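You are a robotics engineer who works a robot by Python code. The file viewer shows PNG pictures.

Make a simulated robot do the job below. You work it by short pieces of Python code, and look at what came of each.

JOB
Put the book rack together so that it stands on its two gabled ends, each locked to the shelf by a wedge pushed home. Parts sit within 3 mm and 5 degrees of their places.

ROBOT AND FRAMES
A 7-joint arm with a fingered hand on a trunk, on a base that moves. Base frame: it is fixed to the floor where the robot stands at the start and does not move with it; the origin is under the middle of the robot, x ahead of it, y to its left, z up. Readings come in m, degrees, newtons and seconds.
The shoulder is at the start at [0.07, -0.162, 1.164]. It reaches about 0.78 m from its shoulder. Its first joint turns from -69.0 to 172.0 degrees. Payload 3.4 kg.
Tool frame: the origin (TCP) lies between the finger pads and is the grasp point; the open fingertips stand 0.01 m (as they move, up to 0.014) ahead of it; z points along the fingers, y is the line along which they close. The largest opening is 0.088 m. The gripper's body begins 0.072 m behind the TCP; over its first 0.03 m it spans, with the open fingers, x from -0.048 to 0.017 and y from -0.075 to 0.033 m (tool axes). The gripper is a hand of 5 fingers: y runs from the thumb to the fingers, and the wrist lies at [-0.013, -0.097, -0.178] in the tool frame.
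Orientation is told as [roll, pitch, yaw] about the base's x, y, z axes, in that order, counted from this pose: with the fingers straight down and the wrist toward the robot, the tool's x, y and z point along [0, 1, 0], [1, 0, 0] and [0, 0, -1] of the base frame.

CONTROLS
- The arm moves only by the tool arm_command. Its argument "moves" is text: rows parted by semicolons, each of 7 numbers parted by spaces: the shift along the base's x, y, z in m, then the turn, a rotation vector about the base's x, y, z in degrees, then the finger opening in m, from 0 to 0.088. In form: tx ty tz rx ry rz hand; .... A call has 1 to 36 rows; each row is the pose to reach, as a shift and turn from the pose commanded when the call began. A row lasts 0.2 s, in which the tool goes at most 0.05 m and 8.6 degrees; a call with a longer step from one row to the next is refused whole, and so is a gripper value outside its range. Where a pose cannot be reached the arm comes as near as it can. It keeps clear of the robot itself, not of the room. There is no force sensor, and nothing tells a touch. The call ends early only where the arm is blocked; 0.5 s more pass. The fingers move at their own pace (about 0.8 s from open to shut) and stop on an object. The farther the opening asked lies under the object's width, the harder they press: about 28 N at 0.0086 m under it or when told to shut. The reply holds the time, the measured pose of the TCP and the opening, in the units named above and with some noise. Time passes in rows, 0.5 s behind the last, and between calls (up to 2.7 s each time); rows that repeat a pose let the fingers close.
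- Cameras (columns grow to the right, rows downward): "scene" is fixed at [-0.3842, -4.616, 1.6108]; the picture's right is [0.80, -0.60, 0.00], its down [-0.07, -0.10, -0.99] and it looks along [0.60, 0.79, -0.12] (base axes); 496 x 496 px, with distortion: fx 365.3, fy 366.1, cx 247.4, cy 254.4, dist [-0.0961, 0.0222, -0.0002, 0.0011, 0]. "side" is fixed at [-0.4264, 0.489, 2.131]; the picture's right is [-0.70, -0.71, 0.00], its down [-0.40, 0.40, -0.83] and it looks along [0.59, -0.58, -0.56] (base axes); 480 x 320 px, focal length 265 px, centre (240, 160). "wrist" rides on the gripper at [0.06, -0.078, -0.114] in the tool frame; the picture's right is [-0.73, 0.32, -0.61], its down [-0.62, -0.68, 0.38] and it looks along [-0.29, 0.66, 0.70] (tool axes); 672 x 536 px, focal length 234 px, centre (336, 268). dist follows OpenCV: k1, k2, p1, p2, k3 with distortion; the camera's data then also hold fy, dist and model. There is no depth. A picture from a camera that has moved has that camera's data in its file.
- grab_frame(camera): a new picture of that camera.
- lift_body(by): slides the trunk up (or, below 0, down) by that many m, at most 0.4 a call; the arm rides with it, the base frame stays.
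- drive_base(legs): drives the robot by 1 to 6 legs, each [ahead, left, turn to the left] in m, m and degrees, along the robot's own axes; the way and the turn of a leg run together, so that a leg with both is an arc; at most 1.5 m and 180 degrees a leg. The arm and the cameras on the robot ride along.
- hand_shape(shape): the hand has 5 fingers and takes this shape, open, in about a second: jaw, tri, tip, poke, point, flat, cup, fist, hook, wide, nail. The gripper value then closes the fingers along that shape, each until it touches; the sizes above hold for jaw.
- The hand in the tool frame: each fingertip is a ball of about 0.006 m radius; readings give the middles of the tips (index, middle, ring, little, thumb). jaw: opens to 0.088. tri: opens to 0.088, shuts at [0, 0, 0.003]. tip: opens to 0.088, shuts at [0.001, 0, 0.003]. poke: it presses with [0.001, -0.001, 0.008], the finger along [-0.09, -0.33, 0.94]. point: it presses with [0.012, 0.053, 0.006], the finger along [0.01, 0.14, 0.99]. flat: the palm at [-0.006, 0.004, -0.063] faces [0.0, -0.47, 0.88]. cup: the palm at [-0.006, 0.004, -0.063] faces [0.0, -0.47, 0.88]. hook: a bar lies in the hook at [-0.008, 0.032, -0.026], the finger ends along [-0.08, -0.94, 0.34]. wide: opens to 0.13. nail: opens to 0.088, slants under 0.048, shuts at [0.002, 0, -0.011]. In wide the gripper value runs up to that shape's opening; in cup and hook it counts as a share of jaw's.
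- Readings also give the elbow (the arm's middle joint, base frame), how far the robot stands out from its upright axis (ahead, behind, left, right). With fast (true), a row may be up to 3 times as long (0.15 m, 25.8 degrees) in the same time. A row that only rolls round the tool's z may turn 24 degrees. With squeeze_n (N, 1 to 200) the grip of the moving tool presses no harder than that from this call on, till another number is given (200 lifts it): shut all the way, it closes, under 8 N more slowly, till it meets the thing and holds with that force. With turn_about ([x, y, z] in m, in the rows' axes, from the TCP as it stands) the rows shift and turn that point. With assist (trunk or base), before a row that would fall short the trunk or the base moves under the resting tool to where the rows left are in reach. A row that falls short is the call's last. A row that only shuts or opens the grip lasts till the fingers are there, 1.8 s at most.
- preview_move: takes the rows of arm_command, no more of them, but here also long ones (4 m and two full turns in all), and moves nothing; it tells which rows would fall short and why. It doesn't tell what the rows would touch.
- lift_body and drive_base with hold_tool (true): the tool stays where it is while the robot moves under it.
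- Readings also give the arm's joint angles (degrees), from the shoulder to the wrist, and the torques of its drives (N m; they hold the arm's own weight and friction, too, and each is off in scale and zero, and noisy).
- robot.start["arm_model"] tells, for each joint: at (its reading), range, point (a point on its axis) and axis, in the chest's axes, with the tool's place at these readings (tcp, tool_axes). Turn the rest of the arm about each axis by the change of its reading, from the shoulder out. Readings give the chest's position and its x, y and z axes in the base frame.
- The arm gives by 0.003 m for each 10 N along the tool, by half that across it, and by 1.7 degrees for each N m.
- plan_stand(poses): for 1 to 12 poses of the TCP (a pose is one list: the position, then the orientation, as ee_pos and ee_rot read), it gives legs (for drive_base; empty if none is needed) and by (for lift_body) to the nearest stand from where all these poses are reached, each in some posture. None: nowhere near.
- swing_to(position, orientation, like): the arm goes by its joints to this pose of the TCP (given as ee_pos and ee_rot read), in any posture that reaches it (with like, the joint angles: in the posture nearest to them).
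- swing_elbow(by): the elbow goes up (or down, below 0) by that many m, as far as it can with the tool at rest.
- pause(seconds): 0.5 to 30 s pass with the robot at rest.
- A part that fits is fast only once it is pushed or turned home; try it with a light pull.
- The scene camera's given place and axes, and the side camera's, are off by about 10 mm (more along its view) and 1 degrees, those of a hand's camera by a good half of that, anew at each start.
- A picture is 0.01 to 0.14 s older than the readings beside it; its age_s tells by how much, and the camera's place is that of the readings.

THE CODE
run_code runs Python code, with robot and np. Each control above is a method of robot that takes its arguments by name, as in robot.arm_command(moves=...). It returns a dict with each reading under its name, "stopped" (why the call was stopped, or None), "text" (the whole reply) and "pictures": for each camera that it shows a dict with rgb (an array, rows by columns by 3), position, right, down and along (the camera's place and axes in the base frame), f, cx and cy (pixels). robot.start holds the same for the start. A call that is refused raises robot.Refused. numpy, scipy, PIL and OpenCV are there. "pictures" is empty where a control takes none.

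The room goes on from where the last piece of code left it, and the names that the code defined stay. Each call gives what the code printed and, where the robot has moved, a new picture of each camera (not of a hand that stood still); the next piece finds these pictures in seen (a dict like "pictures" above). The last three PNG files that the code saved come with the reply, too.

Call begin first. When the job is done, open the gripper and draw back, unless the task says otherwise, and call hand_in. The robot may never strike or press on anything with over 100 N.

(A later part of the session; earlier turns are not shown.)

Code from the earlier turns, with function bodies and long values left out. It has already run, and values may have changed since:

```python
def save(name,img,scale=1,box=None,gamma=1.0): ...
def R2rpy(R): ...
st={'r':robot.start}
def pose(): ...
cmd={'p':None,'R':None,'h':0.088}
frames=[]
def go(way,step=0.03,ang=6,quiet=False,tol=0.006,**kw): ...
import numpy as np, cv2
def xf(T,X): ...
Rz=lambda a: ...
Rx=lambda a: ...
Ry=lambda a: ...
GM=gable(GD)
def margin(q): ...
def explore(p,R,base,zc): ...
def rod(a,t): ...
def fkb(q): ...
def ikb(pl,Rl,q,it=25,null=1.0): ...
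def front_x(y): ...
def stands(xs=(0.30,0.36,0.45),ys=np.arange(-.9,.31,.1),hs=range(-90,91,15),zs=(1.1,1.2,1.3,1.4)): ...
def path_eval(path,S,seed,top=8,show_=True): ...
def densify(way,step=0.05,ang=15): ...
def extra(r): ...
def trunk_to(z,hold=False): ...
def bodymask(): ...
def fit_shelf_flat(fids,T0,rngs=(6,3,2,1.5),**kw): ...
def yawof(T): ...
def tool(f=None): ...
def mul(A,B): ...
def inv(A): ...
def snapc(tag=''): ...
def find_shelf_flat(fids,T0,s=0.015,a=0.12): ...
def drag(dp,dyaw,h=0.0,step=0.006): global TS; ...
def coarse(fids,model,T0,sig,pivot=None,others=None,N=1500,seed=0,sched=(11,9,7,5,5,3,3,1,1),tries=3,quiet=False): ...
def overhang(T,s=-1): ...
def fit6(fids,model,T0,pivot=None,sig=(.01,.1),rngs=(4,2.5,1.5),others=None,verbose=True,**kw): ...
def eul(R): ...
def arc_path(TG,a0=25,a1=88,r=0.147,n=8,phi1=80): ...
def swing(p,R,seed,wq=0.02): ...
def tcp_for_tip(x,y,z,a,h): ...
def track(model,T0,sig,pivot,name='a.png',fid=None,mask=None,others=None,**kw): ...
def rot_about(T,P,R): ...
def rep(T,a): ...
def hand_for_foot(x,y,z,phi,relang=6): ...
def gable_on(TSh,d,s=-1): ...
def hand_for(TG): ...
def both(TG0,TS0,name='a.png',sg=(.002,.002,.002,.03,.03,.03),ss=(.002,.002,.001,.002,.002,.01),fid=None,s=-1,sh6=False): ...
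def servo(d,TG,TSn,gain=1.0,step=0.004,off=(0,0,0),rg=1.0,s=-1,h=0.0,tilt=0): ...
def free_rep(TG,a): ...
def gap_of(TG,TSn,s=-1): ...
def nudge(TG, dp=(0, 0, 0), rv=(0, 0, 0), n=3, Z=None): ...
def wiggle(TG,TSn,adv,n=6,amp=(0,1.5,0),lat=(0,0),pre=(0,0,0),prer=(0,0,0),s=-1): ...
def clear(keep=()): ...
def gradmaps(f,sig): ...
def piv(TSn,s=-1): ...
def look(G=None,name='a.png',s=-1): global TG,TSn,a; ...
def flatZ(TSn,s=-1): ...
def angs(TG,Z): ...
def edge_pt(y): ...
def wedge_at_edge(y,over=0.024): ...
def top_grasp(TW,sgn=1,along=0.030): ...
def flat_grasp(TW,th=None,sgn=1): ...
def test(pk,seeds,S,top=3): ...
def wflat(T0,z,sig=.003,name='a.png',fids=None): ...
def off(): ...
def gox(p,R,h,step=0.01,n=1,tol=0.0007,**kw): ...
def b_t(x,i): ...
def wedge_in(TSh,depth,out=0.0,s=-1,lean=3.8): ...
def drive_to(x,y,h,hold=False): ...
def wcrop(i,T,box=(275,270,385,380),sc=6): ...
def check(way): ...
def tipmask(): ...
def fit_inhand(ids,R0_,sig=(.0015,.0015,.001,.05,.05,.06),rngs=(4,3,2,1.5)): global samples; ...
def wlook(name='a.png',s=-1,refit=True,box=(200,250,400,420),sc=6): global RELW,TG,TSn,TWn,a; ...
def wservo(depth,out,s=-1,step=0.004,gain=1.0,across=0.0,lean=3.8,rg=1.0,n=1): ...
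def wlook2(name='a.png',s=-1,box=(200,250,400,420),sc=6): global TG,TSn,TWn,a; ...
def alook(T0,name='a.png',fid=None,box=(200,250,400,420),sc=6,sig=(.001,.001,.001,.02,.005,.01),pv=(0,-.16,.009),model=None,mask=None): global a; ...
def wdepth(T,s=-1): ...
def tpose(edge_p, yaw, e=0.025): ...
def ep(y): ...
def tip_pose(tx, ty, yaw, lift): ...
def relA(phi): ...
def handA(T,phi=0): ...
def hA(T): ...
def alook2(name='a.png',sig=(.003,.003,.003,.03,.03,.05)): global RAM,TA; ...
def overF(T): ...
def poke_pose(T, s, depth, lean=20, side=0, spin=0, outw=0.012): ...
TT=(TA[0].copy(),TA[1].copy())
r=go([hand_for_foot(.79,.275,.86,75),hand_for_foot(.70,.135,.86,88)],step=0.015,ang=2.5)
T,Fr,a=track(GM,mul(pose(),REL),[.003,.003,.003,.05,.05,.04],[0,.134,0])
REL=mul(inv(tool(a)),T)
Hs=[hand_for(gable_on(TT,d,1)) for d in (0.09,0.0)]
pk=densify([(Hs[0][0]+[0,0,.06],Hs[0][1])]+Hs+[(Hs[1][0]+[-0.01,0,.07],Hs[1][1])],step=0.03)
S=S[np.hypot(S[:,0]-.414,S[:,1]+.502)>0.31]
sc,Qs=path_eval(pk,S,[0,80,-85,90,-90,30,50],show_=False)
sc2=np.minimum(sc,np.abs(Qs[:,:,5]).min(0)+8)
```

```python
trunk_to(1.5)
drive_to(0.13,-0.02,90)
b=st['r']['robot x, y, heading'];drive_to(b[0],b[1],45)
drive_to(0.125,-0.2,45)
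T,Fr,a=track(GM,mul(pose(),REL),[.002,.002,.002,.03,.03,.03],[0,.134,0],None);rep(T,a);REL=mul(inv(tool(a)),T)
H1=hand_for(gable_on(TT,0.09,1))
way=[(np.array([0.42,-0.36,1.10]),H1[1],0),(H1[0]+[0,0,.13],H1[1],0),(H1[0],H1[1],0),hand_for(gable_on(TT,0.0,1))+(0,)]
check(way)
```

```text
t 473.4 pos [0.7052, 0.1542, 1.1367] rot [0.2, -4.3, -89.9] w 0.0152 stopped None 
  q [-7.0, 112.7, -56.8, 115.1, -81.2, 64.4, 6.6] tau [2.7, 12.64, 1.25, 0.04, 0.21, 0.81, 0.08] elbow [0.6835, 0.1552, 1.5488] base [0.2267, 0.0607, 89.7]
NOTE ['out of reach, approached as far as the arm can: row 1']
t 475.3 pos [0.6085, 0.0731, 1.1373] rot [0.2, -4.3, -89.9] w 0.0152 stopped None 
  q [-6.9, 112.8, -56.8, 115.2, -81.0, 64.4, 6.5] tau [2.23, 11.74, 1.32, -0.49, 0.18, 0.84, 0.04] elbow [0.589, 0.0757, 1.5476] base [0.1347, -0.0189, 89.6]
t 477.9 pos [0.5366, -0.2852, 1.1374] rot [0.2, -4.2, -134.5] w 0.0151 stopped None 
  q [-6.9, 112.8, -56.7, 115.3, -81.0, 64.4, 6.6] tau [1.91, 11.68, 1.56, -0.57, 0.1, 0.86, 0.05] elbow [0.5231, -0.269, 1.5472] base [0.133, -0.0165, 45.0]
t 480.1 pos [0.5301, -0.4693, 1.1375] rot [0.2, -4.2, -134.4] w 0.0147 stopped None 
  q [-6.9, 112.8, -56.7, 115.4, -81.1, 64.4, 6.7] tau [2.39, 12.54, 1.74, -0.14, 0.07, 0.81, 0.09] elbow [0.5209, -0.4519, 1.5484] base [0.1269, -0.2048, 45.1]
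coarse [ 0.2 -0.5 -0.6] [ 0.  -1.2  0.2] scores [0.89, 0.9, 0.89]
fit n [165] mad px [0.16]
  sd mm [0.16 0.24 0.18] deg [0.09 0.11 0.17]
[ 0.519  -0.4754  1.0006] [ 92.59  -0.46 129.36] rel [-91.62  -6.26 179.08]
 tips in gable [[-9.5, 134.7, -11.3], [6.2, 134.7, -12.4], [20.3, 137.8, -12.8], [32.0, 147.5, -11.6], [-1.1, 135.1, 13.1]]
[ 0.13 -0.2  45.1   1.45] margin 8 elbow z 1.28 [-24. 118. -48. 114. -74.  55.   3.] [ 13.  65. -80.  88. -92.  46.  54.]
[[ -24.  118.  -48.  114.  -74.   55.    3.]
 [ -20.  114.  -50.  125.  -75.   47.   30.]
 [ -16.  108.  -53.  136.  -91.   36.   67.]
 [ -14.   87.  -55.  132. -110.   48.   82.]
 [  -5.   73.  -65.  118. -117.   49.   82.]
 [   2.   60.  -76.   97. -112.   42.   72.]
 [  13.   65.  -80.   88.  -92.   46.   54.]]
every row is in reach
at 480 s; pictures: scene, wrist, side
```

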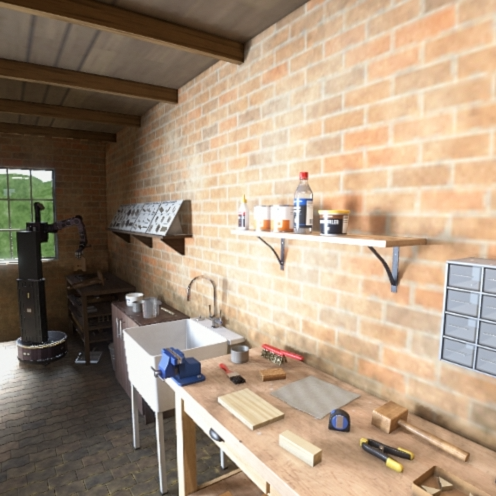

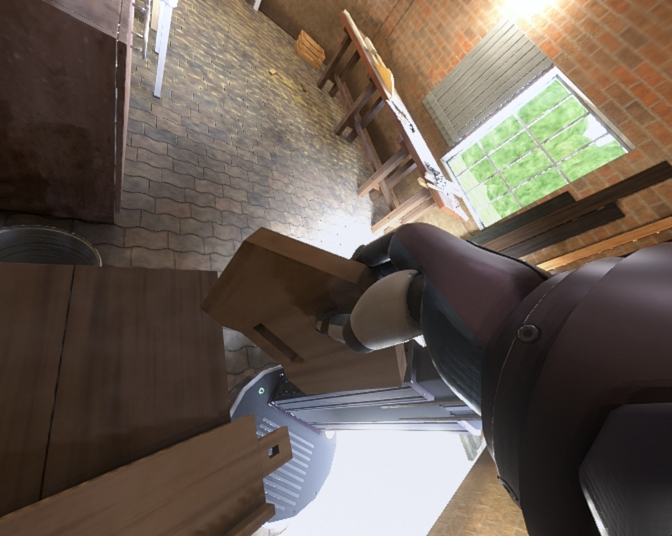

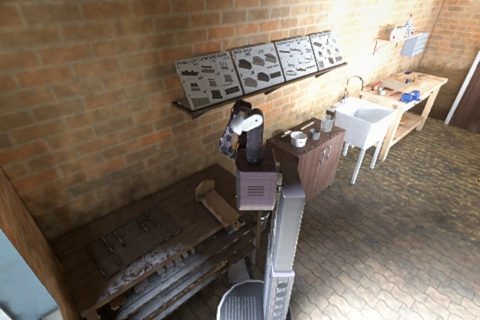

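```python
way=[(np.array([0.45,-0.42,1.03]),H1[1],0),(H1[0]+[0,0,.10],H1[1],0),(H1[0],H1[1],0)]
r=go(way[:2],step=0.02,ang=3)
TG,TSn,a=both(mul(pose(),REL),TT,None,s=1,ss=(.003,.003,.002,.005,.005,.015));REL=mul(inv(tool(a)),TG)
H1=hand_for(gable_on(TSn,0.088,1))
r=go([(H1[0],H1[1],0,2)],step=0.015,ang=2)
TG,TSn,a=both(mul(pose(),REL),TSn,s=1);free_rep(TG,a);REL=mul(inv(tool(a)),TG)
```

```text
pos [0.3665, -0.3234, 0.9701] rot [2.3, 7.5, -175.9] w 0.0147 err mm [ 0.   0.5 -0.9] deg [-0.1  0.1  0.2] q [-7.6, 74.5, -63.1, 121.8, -117.3, 49.7, 83.8] tau [0.45, 8.98, 1.01, 3.92, 0.5, 0.06, 0.08]
fit px 0.11/0.18 n 163/204 | mortise off: across 1.41 up 97.44 gap 74.27 mm | tilt(top inward+) 1.15 yaw 0.77 roll -0.19 | shelf [ 0.6192 -0.3353  0.8198] [-9.33  0.28 87.61] sd [0.13 0.22 0.12] [0.12 0.12 0.36]
pos [0.3645, -0.3248, 0.8722] rot [2.0, 8.7, -176.6] w 0.0147 err mm [-2.3  1.  -0. ] deg [0.  0.  0.2] q [-7.0, 59.7, -64.8, 98.3, -116.3, 45.4, 72.2] tau [1.0, 7.49, 0.98, 2.98, 0.38, 0.18, 0.04]
fit px 0.10/0.21 n 163/237 | mortise off: across 0.71 up 0.63 gap 88.95 mm | tilt(top inward+) 0.17 yaw -1.06 roll 0.66 | shelf [ 0.6188 -0.3346  0.8194] [-9.35  0.33 87.71] sd [0.11 0.21 0.11] [0.07 0.05 0.26]
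   shift in hand at mortise (gable axes) mm [ 0.5  -0.01  0.01] deg [ 0.12 -1.1   0.55]
at 487 s; pictures: scene, wrist, side, a.png
```

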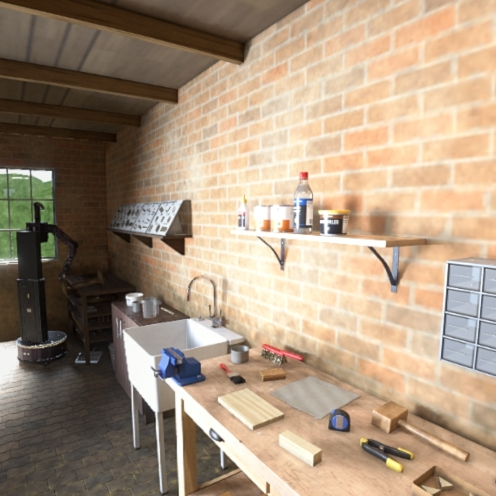

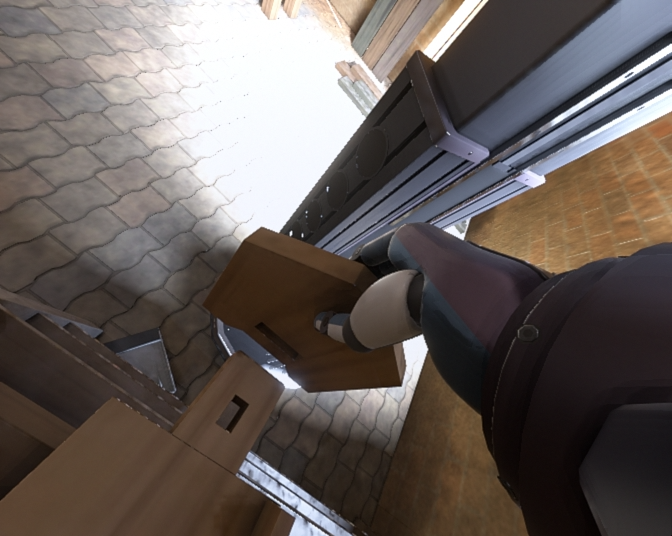

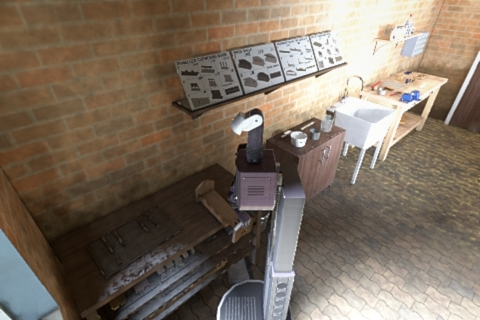

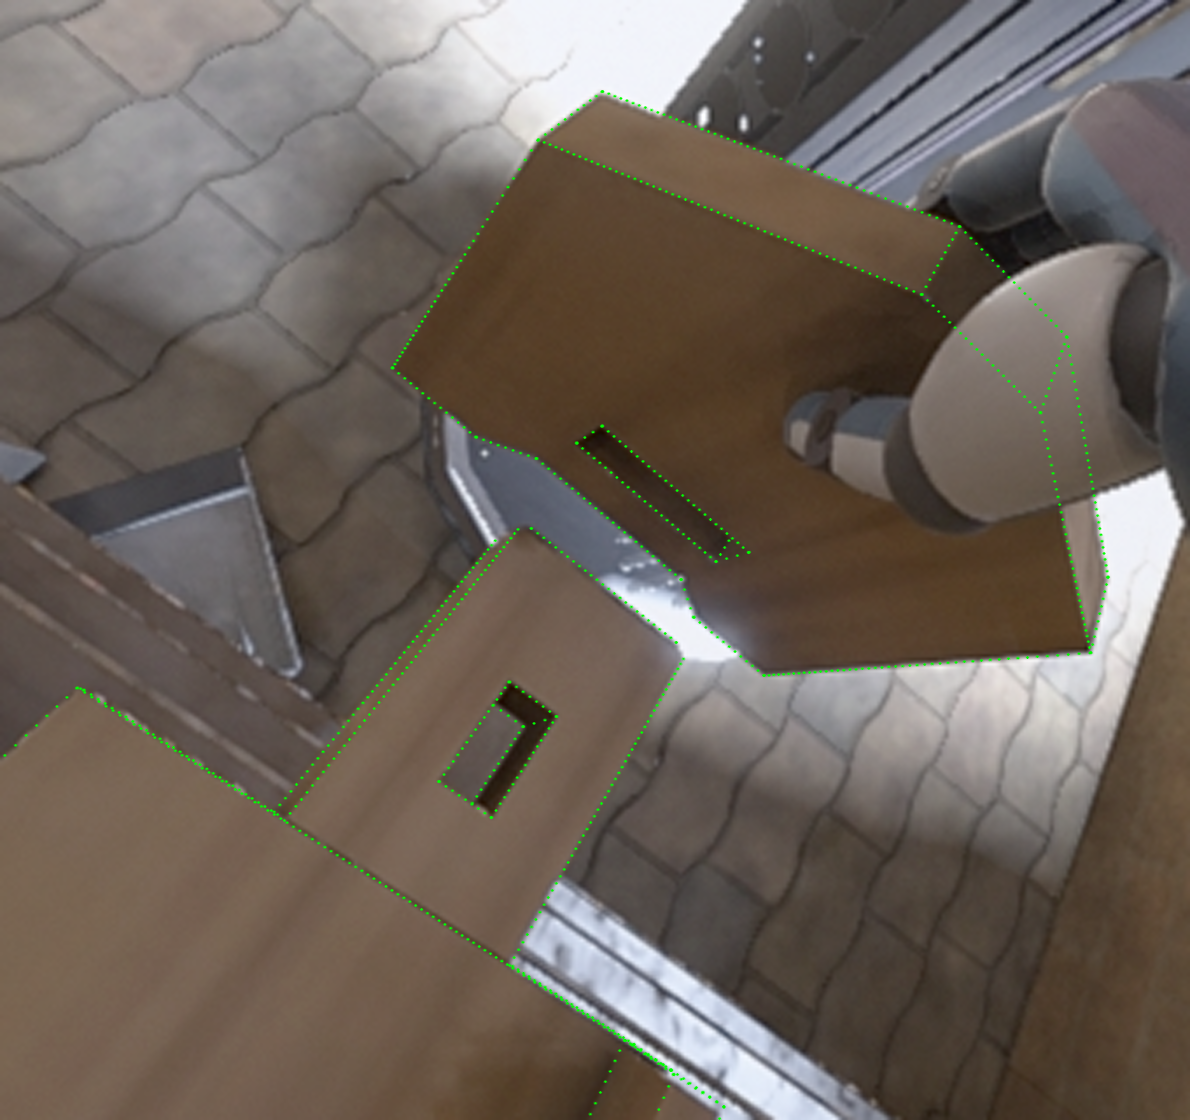

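```python
def bl(G,name='a.png',sh6=True):
    global TG,TSn,a
    TG,TSn,a=both(G,TSn,name,s=1,sh6=sh6,sg=(.002,.002,.003,.03,.03,.02),ss=(.002,.003,.001,.004,.004,.01));free_rep(TG,a)
    print('   overhang',overF(TSn),'piv',piv(TSn,1),'err',np.round((np.array(st['r']['ee_pos'])-cmd['p'])*1000,1))
G=servo(0.068,TG,TSn,s=1,off=(0,-0.001,0));bl(G,None)
G=servo(0.064,TG,TSn,s=1,off=(0,-0.001,0),gain=0.8,rg=0.8);bl(G)
```

```text
q [-5.1, 60.6, -64.3, 97.1, -113.6, 47.5, 69.2] err [-1.2 -0.2  1.3] w 0.0147
fit px 0.08/0.20 n 137/204 | mortise off: across -0.88 up -1.13 gap 67.60 mm | tilt(top inward+) -0.70 yaw 0.25 roll -0.41 | shelf [ 0.62   -0.3356  0.8189] [-8.93  0.25 87.55] sd [0.11 0.21 0.12] [0.09 0.09 0.29]
   shift in hand at mortise (gable axes) mm [-0.55  0.01 -0.03] deg [ 0.02  0.05 -0.4 ]
   overhang [29.3, 31.3] piv [ 0.4522 -0.3285  0.7925] err [-1.2 -0.2  1.3]
   q [-4.8, 60.9, -64.0, 96.4, -111.3, 47.2, 67.3] err [-1.   1.5  0.9] w 0.0147
fit px 0.09/0.19 n 136/200 | mortise off: across -0.03 up -1.20 gap 63.70 mm | tilt(top inward+) -0.18 yaw -0.36 roll -0.10 | shelf [ 0.6195 -0.3341  0.8185] [-8.98  0.31 87.64] sd [0.11 0.21 0.12] [0.1  0.1  0.32]
   shift in hand at mortise (gable axes) mm [-0.52  0.    0.11] deg [-0.08  0.01 -0.39]
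   overhang [29.7, 32.0] piv [ 0.4517 -0.3274  0.7919] err [-1.   1.5  0.9]
at 489 s; pictures: scene, wrist, side, a.png
```

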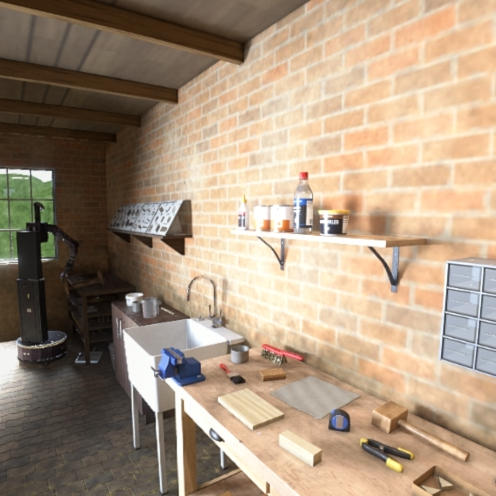

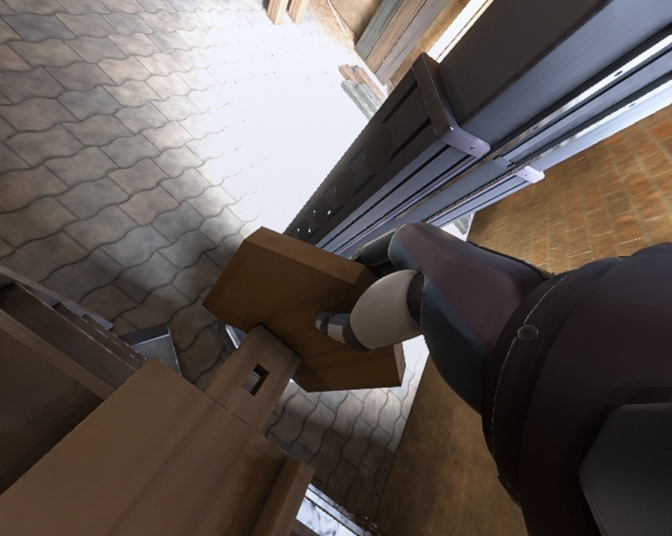

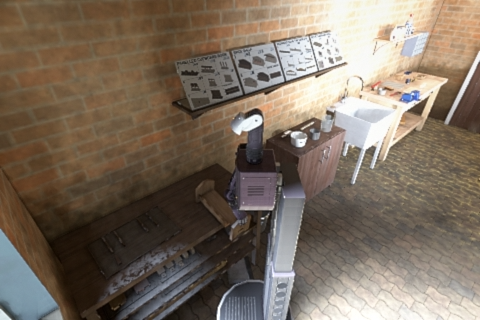

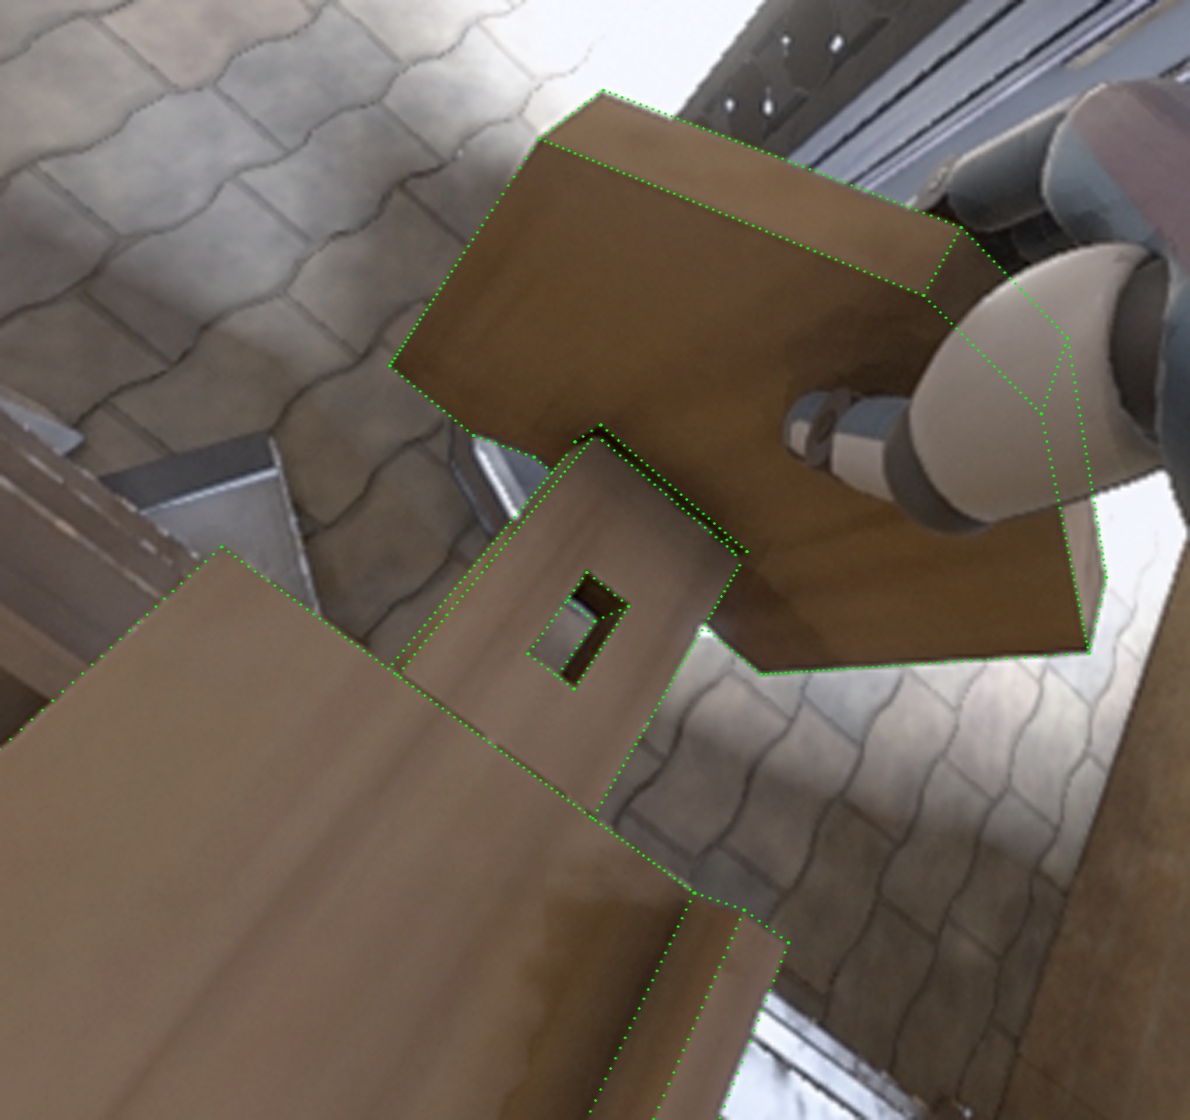

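```python
ZB=gable_on((TSn[0],Rz(87.6)@Rx(-9.35)@Ry(0.15)),0,1)[1]
def push(adv,dp=(0,0),rv=(0,0,0),n=4,name='a.png'):
    nudge(TG,(dp[0]/1000,dp[1]/1000,adv/1000),rv,n,ZB)
    bl((TG[0]+ZB[:,2]*adv/1000*0.8,TG[1]),name)
push(8)
```

```text
fit px 0.10/0.18 n 123/192 | mortise off: across 0.06 up -0.72 gap 58.26 mm | tilt(top inward+) 2.03 yaw 0.09 roll -0.06 | shelf [ 0.6196 -0.3352  0.8204] [-9.43  0.09 87.53] sd [0.12 0.22 0.13] [0.13 0.11 0.46]
   shift in hand at mortise (gable axes) mm [-0.08 -0.14 -2.19] deg [ 1.63  0.39 -0.14]
   overhang [29.4, 31.4] piv [ 0.4521 -0.328   0.7925] err [-0.6 -0.3  1.2]
at 491 s; pictures: scene, wrist, side, a.png
```

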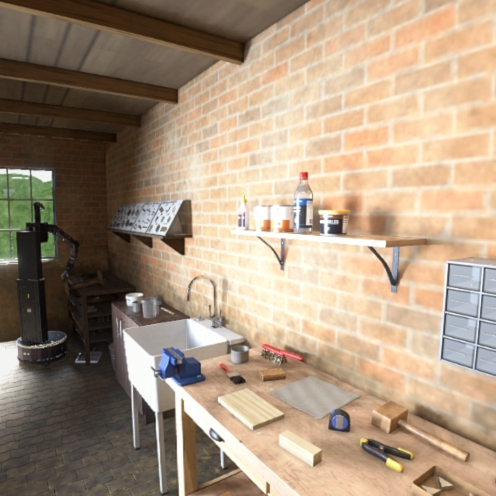

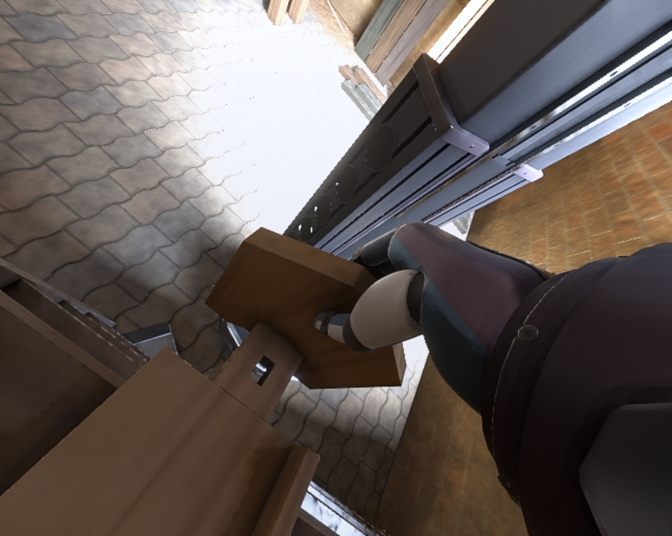

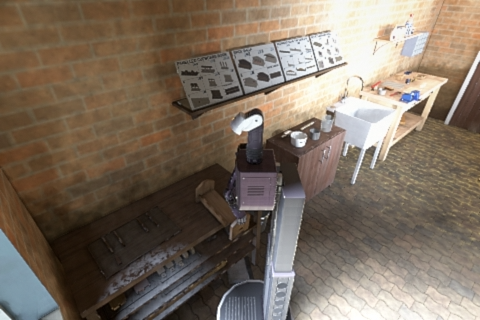

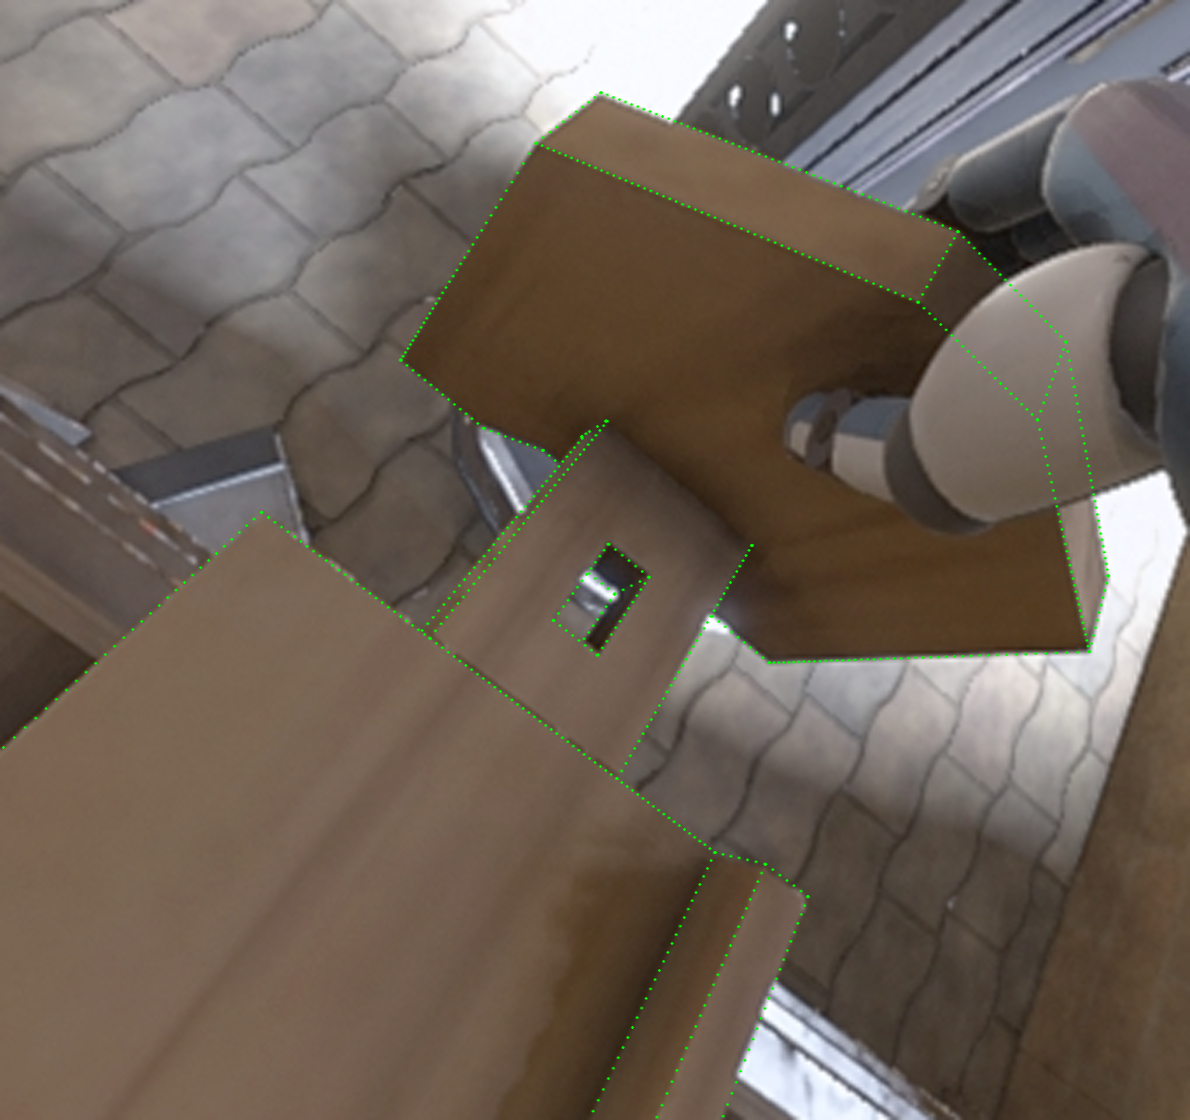

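```python
push(6,dp=(0,0.4),rv=(-1.2,0,0))
```

```text
fit px 0.09/0.16 n 122/194 | mortise off: across 0.09 up -0.44 gap 56.45 mm | tilt(top inward+) 3.21 yaw 0.16 roll -0.01 | shelf [ 0.6199 -0.3346  0.8198] [-9.46 -0.03 87.56] sd [0.13 0.24 0.13] [0.13 0.11 0.46]
   shift in hand at mortise (gable axes) mm [-0.01 -0.2  -4.98] deg [ 3.54  0.43 -0.06]
   overhang [29.2, 31.2] piv [ 0.4524 -0.3275  0.7919] err [-1.4  0.6  0.1]
at 492 s; pictures: scene, wrist, side, a.png
```

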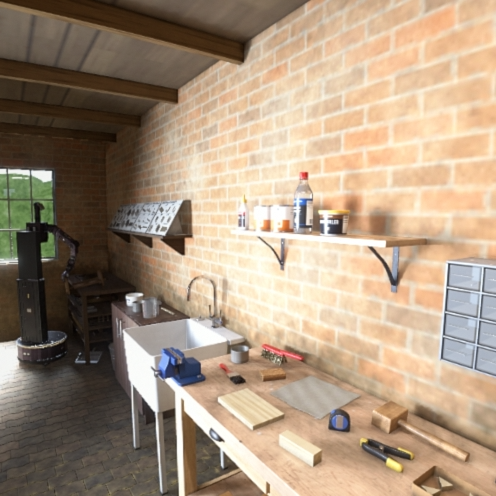

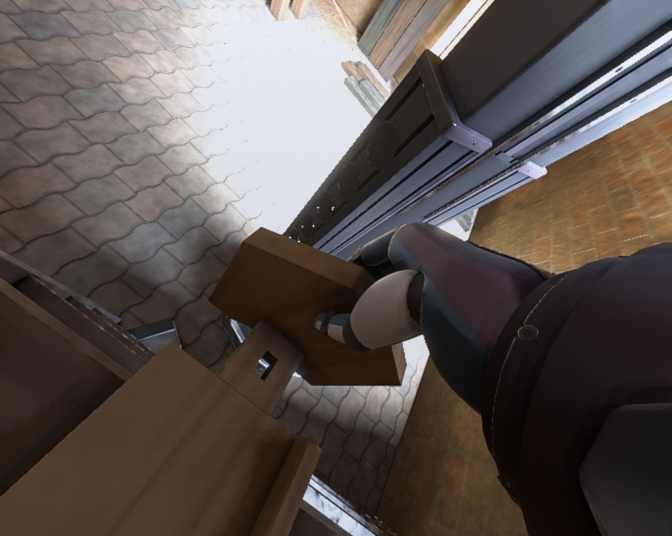

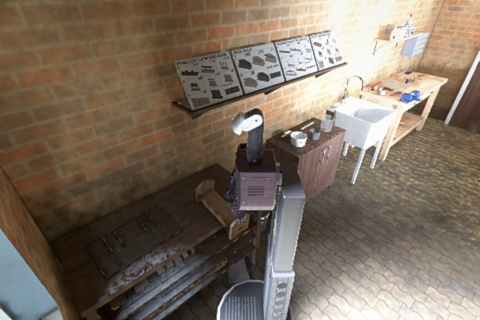

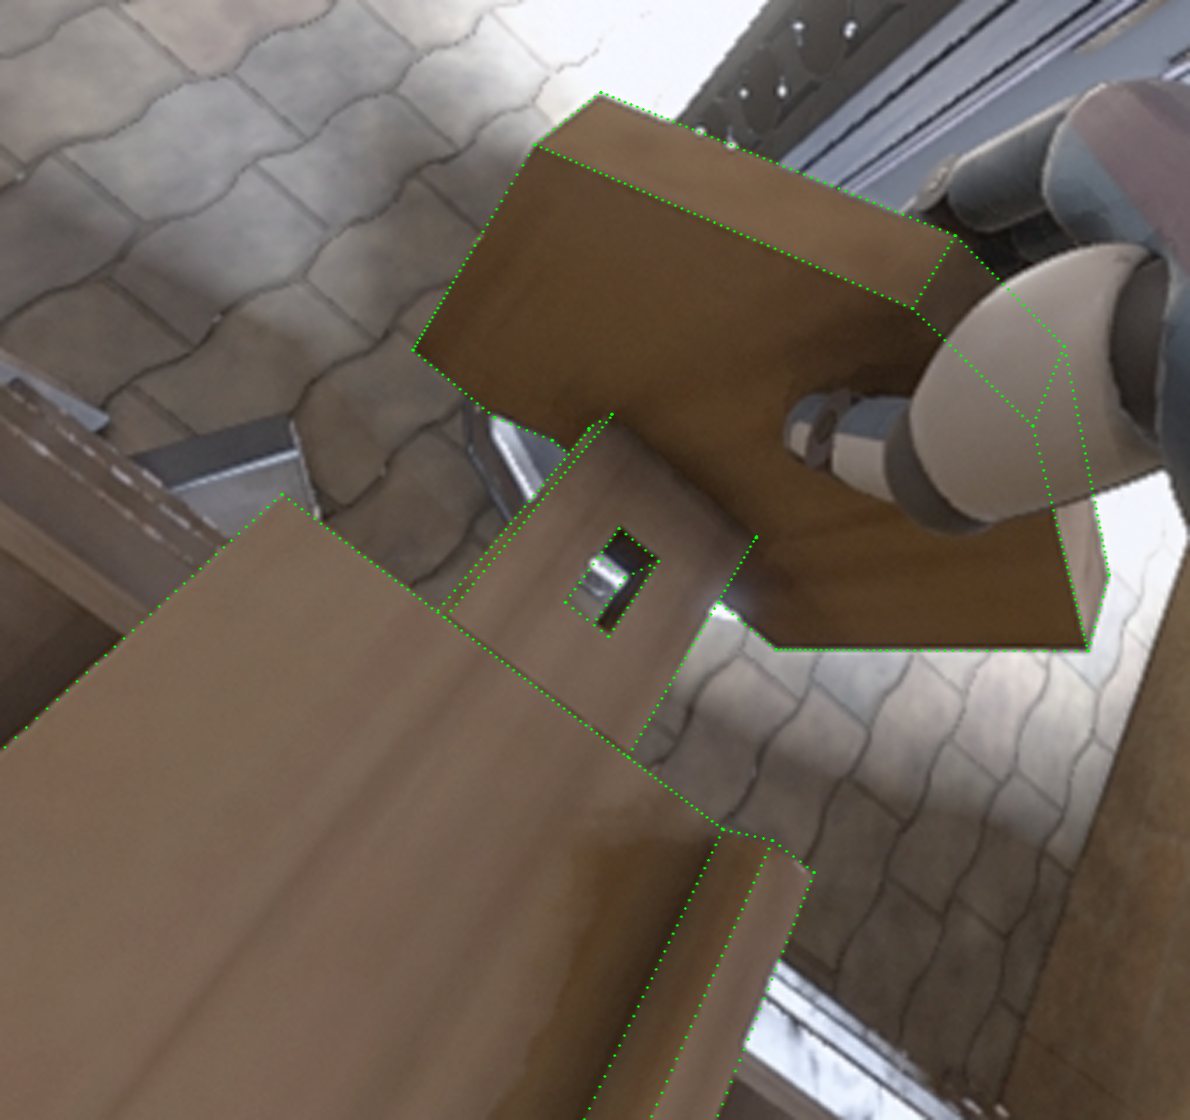

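```python
push(0,dp=(0,-1.2),name=None);print(st['r']['joint torques'])
```

```text
fit px 0.10/0.17 n 124/190 | mortise off: across 0.33 up -0.78 gap 51.50 mm | tilt(top inward+) 0.58 yaw 0.14 roll -0.11 | shelf [ 0.6191 -0.336   0.8196] [-9.5   0.03 87.38] sd [0.12 0.22 0.13] [0.13 0.11 0.45]
   shift in hand at mortise (gable axes) mm [-0.16 -0.11 -1.41] deg [ 1.08  0.37 -0.2 ]
   overhang [30.1, 31.8] piv [ 0.4516 -0.3283  0.7916] err [-0.9  0.5  0.2]
[0.74, 8.33, 1.49, 2.36, 0.51, 0.24, 0.03]
at 493 s; pictures: scene, wrist, side
```

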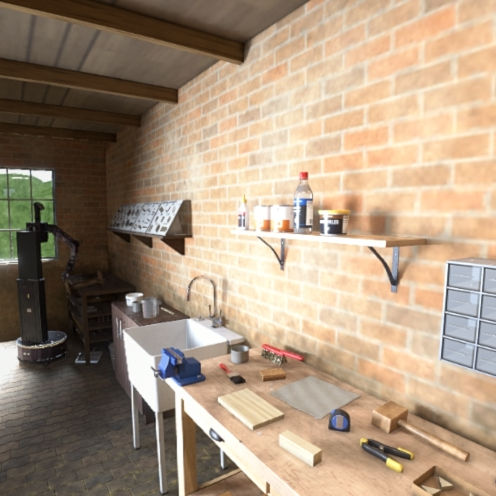

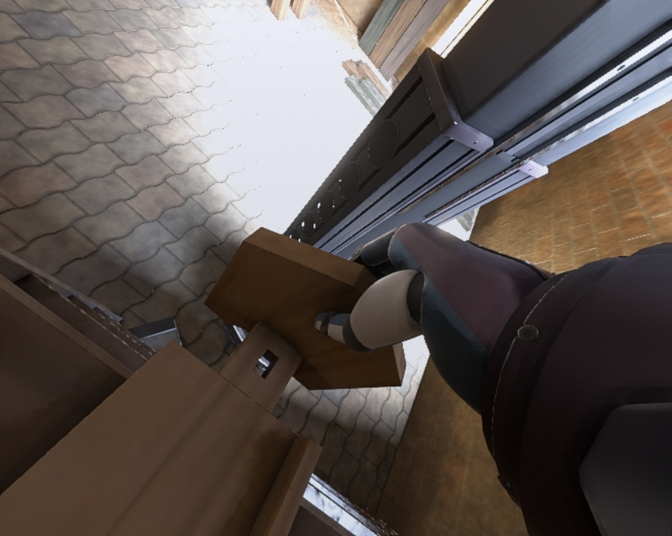

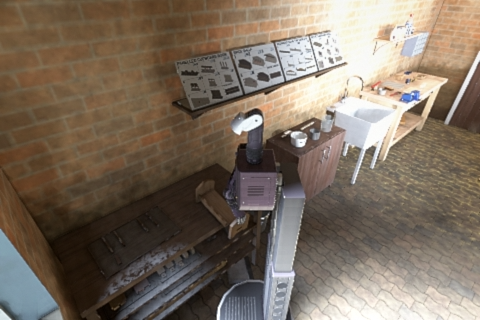

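```python
for k in range(3):
    g0=gap_of(TG,TSn,1);x0=piv(TSn,1)[0];an=angs(TG,ZB)
    push(7,dp=(-0.1,-0.25),rv=(-0.5*an[0],-0.5*an[1],0),n=5)
    if piv(TSn,1)[0]-x0>0.0025 or g0-gap_of(TG,TSn,1)<0.0045: break
```

```text
fit px 0.11/0.15 n 126/190 | mortise off: across 0.03 up -1.43 gap 44.98 mm | tilt(top inward+) 0.60 yaw 0.40 roll 0.02 | shelf [ 0.6199 -0.335   0.8195] [-9.41  0.06 87.35] sd [0.12 0.22 0.13] [0.14 0.11 0.47]
   shift in hand at mortise (gable axes) mm [ 0.06 -0.03 -1.53] deg [ 1.15  0.64 -0.08]
   overhang [29.5, 31.0] piv [ 0.4523 -0.3272  0.7917] err [ 0.2  0.3 -0.1]
fit px 0.10/0.13 n 125/187 | mortise off: across 0.02 up -1.31 gap 40.60 mm | tilt(top inward+) 1.68 yaw 0.87 roll 0.07 | shelf [ 0.6197 -0.3357  0.8195] [-9.39  0.13 87.48] sd [0.12 0.22 0.13] [0.13 0.12 0.44]
   shift in hand at mortise (gable axes) mm [ 0.43  0.32 -3.37] deg [2.47 1.13 0.11]
   overhang [29.5, 31.3] piv [ 0.4521 -0.3284  0.7917] err [-0.9 -0.9  0.5]
at 496 s; pictures: scene, wrist, side, a.png
```

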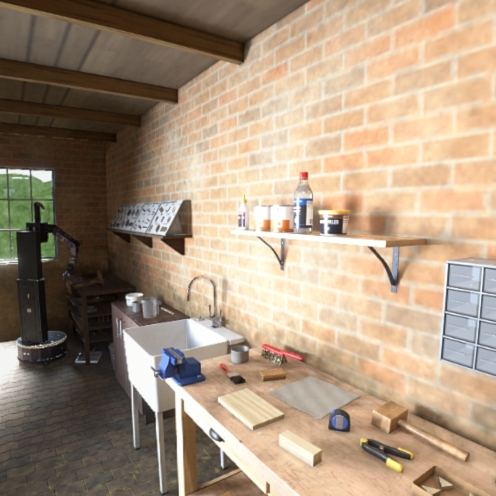

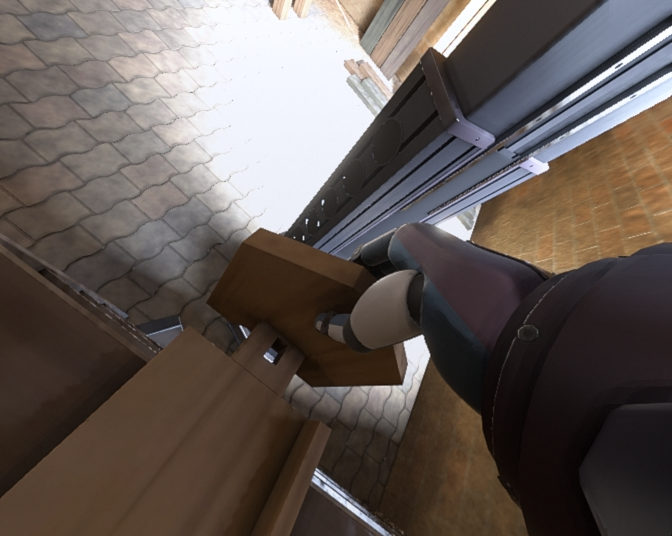

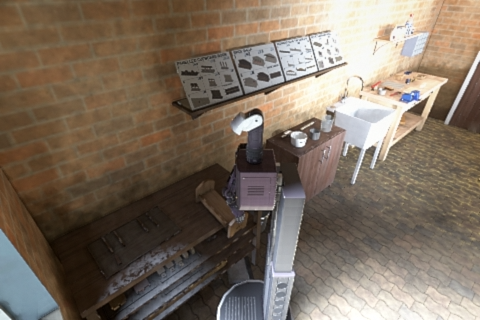

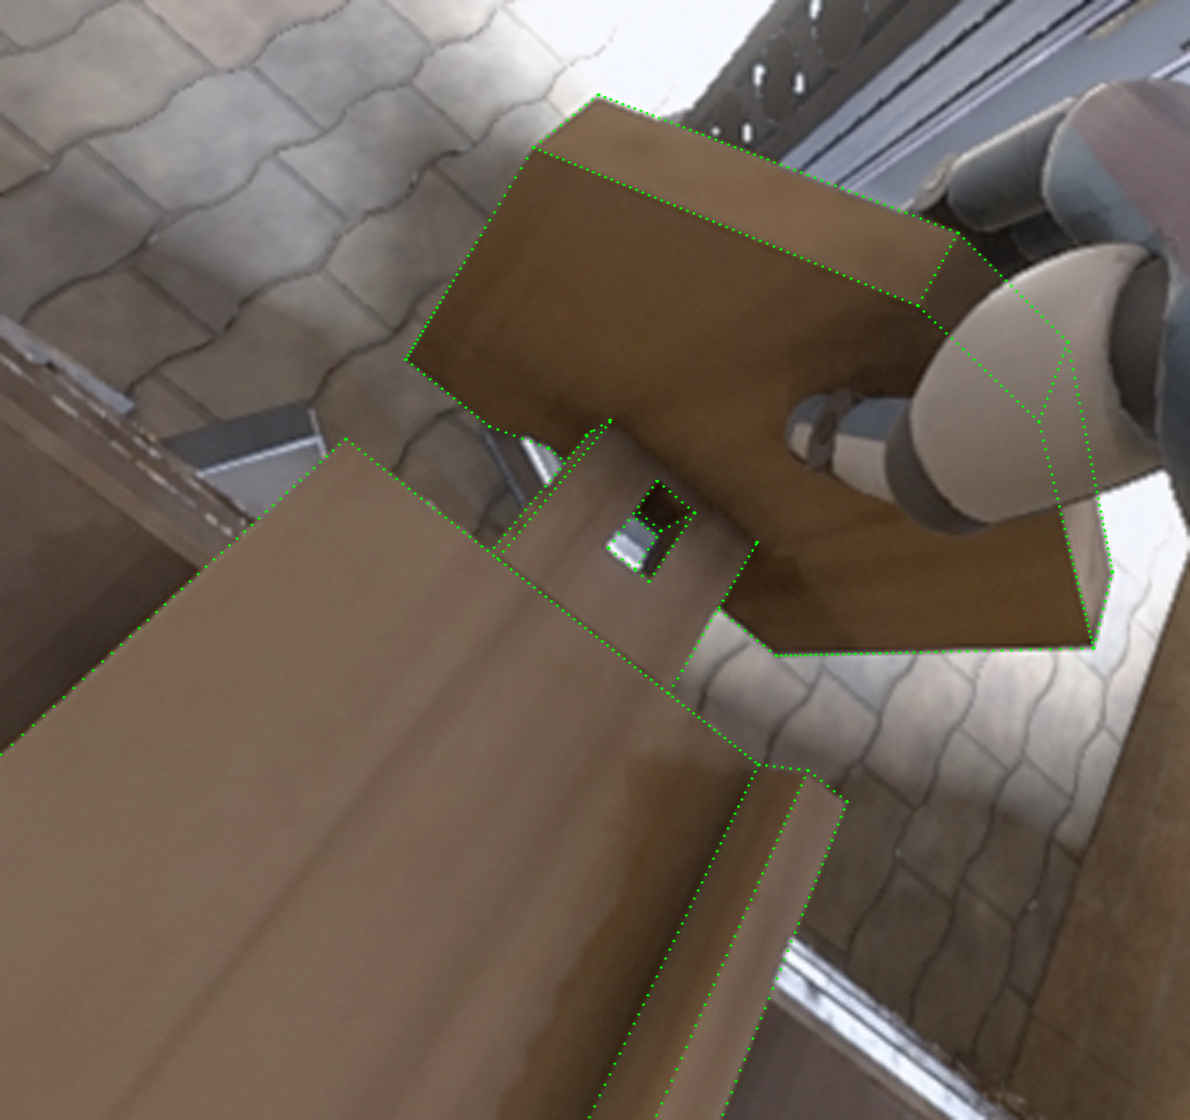

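```python
def inhand():
    dd=mul(inv(REL),mul(inv(tool(a)),TG));return (xf(dd,np.array([0,.054,0]))-[0,.054,0])*1000
for k in range(4):
    g0=gap_of(TG,TSn,1);x0=piv(TSn,1)[0];an=angs(TG,ZB);ih=inhand()
    push(6,dp=(np.clip(0.5*ih[0],-.3,.3),np.clip(1.5*(ih[1]-0.03),-.5,.5)),rv=(-0.6*an[0],-0.6*an[1],0),n=5)
    if piv(TSn,1)[0]-x0>0.0025 or g0-gap_of(TG,TSn,1)<0.003: break
```

```text
fit px 0.10/0.11 n 130/186 | mortise off: across 0.22 up -1.71 gap 32.93 mm | tilt(top inward+) -0.14 yaw 0.78 roll 0.03 | shelf [ 0.6201 -0.3344  0.8199] [-9.37  0.14 87.59] sd [0.12 0.22 0.13] [0.15 0.13 0.46]
   shift in hand at mortise (gable axes) mm [ 0.06  0.15 -2.46] deg [ 1.84  1.38 -0.07]
   overhang [29.0, 31.2] piv [ 0.4525 -0.3275  0.7922] err [0.  1.5 0.3]
fit px 0.09/0.11 n 126/183 | mortise off: across 0.11 up -1.65 gap 27.25 mm | tilt(top inward+) 0.15 yaw 0.41 roll 0.07 | shelf [ 0.6198 -0.3349  0.8208] [-9.42  0.01 87.64] sd [0.12 0.22 0.13] [0.15 0.14 0.45]
   shift in hand at mortise (gable axes) mm [ 0.38  0.1  -2.68] deg [1.95 1.53 0.11]
   overhang [29.1, 31.4] piv [ 0.4523 -0.328   0.793 ] err [-0.7 -0.8  1.5]
fit px 0.09/0.08 n 123/179 | mortise off: across 0.10 up -1.54 gap 21.70 mm | tilt(top inward+) 0.26 yaw -0.29 roll 0.02 | shelf [ 0.6197 -0.3348  0.8191] [-9.48 -0.01 87.56] sd [0.12 0.22 0.13] [0.16 0.14 0.45]
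   shift in hand at mortise (gable axes) mm [ 0.62  0.11 -2.77] deg [1.99 0.8  0.04]
   overhang [29.3, 31.4] piv [ 0.4522 -0.3277  0.7911] err [-0.5 -0.5 -2.2]
fit px 0.08/0.11 n 108/176 | mortise off: across 0.42 up -1.34 gap 17.06 mm | tilt(top inward+) 1.09 yaw -0.45 roll -0.17 | shelf [ 0.6198 -0.3341  0.8196] [-9.42  0.23 87.59] sd [0.12 0.22 0.18] [0.19 0.18 0.48]
   shift in hand at mortise (gable axes) mm [ 0.23  0.17 -3.83] deg [ 2.85  0.58 -0.28]
   overhang [29.3, 31.5] piv [ 0.4522 -0.3272  0.7917] err [-0.6  0.3  0.3]
at 501 s; pictures: scene, wrist, side, a.png
```

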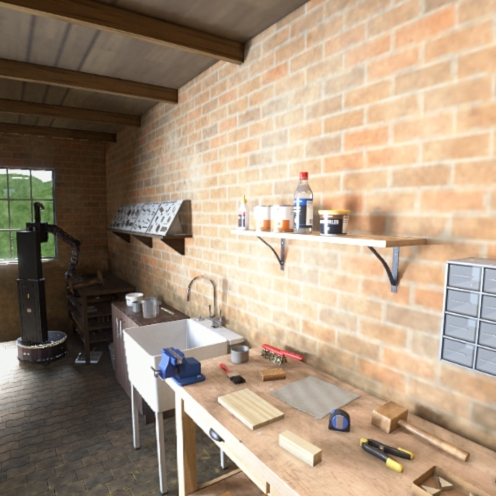

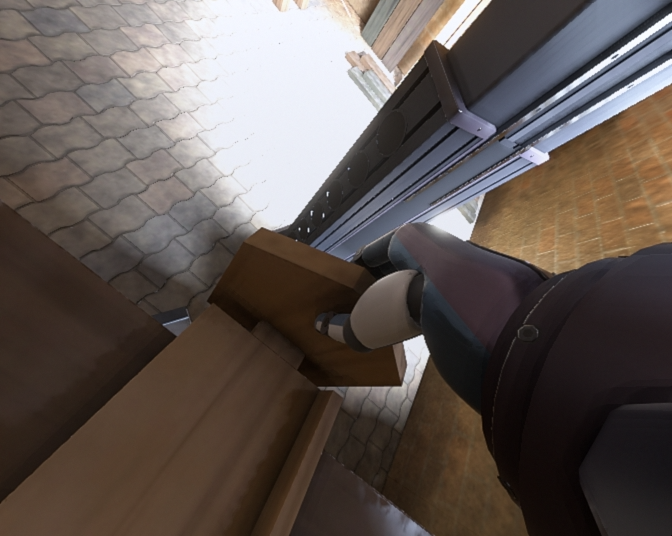

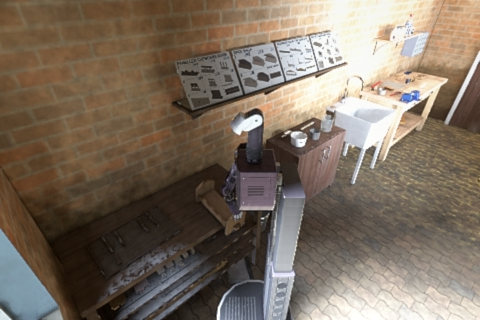

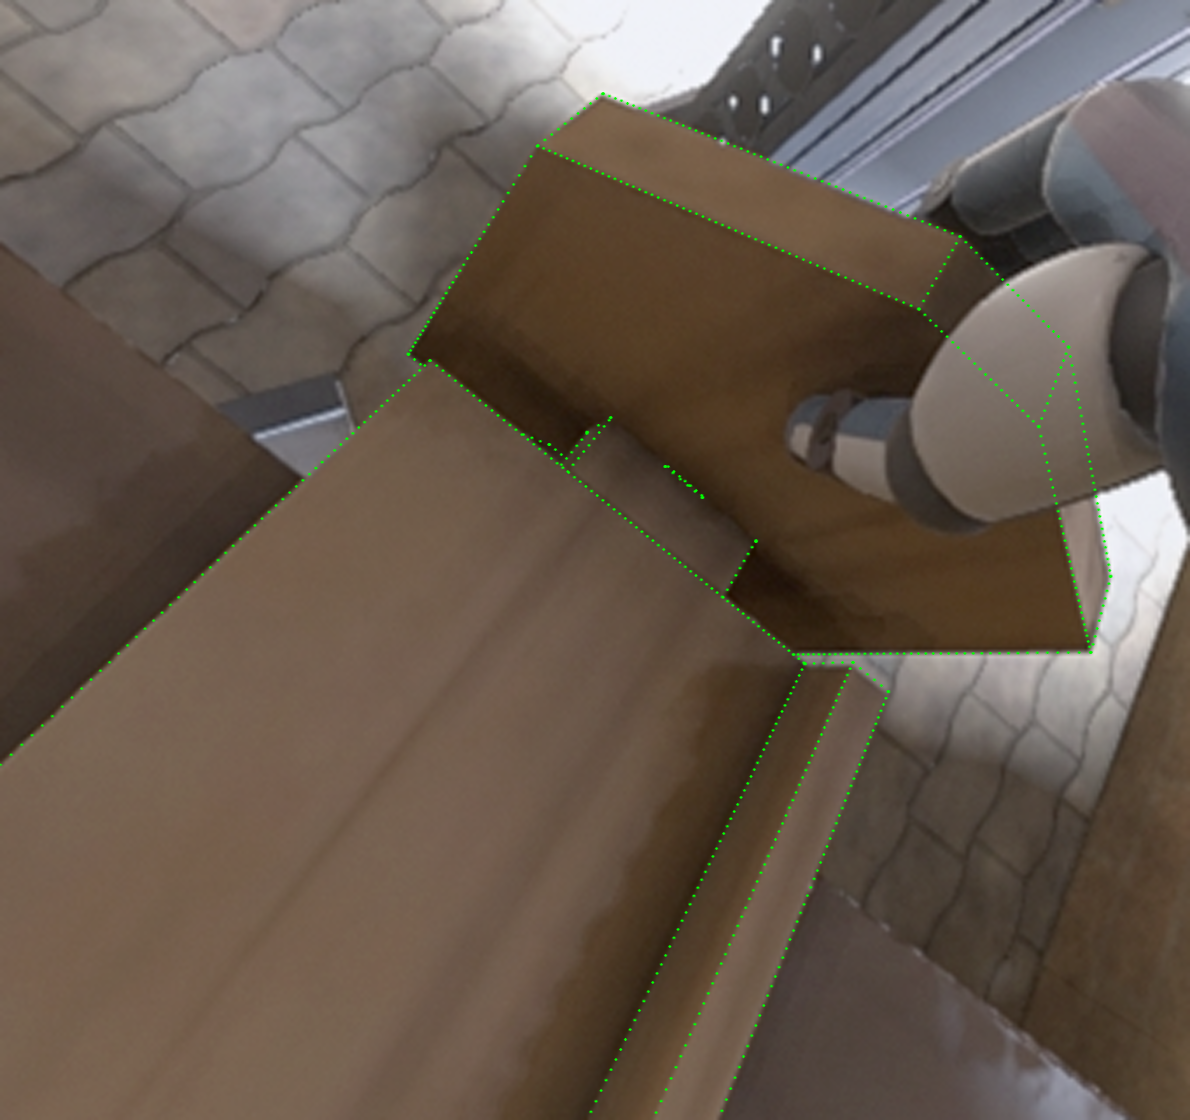

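```python
for k in range(4):
    g0=gap_of(TG,TSn,1);x0=piv(TSn,1)[0];an=angs(TG,ZB);ih=inhand()
    push(min(6,g0*1000+1.5),dp=(np.clip(0.5*ih[0],-.3,.3),np.clip(1.2*(ih[1]-0.06),-.4,.3)),rv=(-0.6*an[0],-0.6*an[1],0),n=5)
    g=gap_of(TG,TSn,1)
    if piv(TSn,1)[0]-x0>0.0025 or g0-g<0.003 or g<0.0008: break
save('b.png',frames[a]['rgb'],6,(200,260,360,410),0.5)
```

```text
fit px 0.13/0.09 n 103/171 | mortise off: across 0.45 up -1.27 gap 16.01 mm | tilt(top inward+) 2.44 yaw -0.18 roll 0.17 | shelf [ 0.6199 -0.3346  0.82  ] [-9.49  0.24 87.45] sd [0.13 0.25 0.19] [0.18 0.18 0.47]
   shift in hand at mortise (gable axes) mm [ 0.59  0.19 -6.73] deg [ 4.72  0.64 -0.01]
   overhang [29.3, 31.1] piv [ 0.4523 -0.3273  0.792 ] err [-3.2  0.8 -0.7]
at 502 s; pictures: scene, wrist, side, a.png, b.png
```

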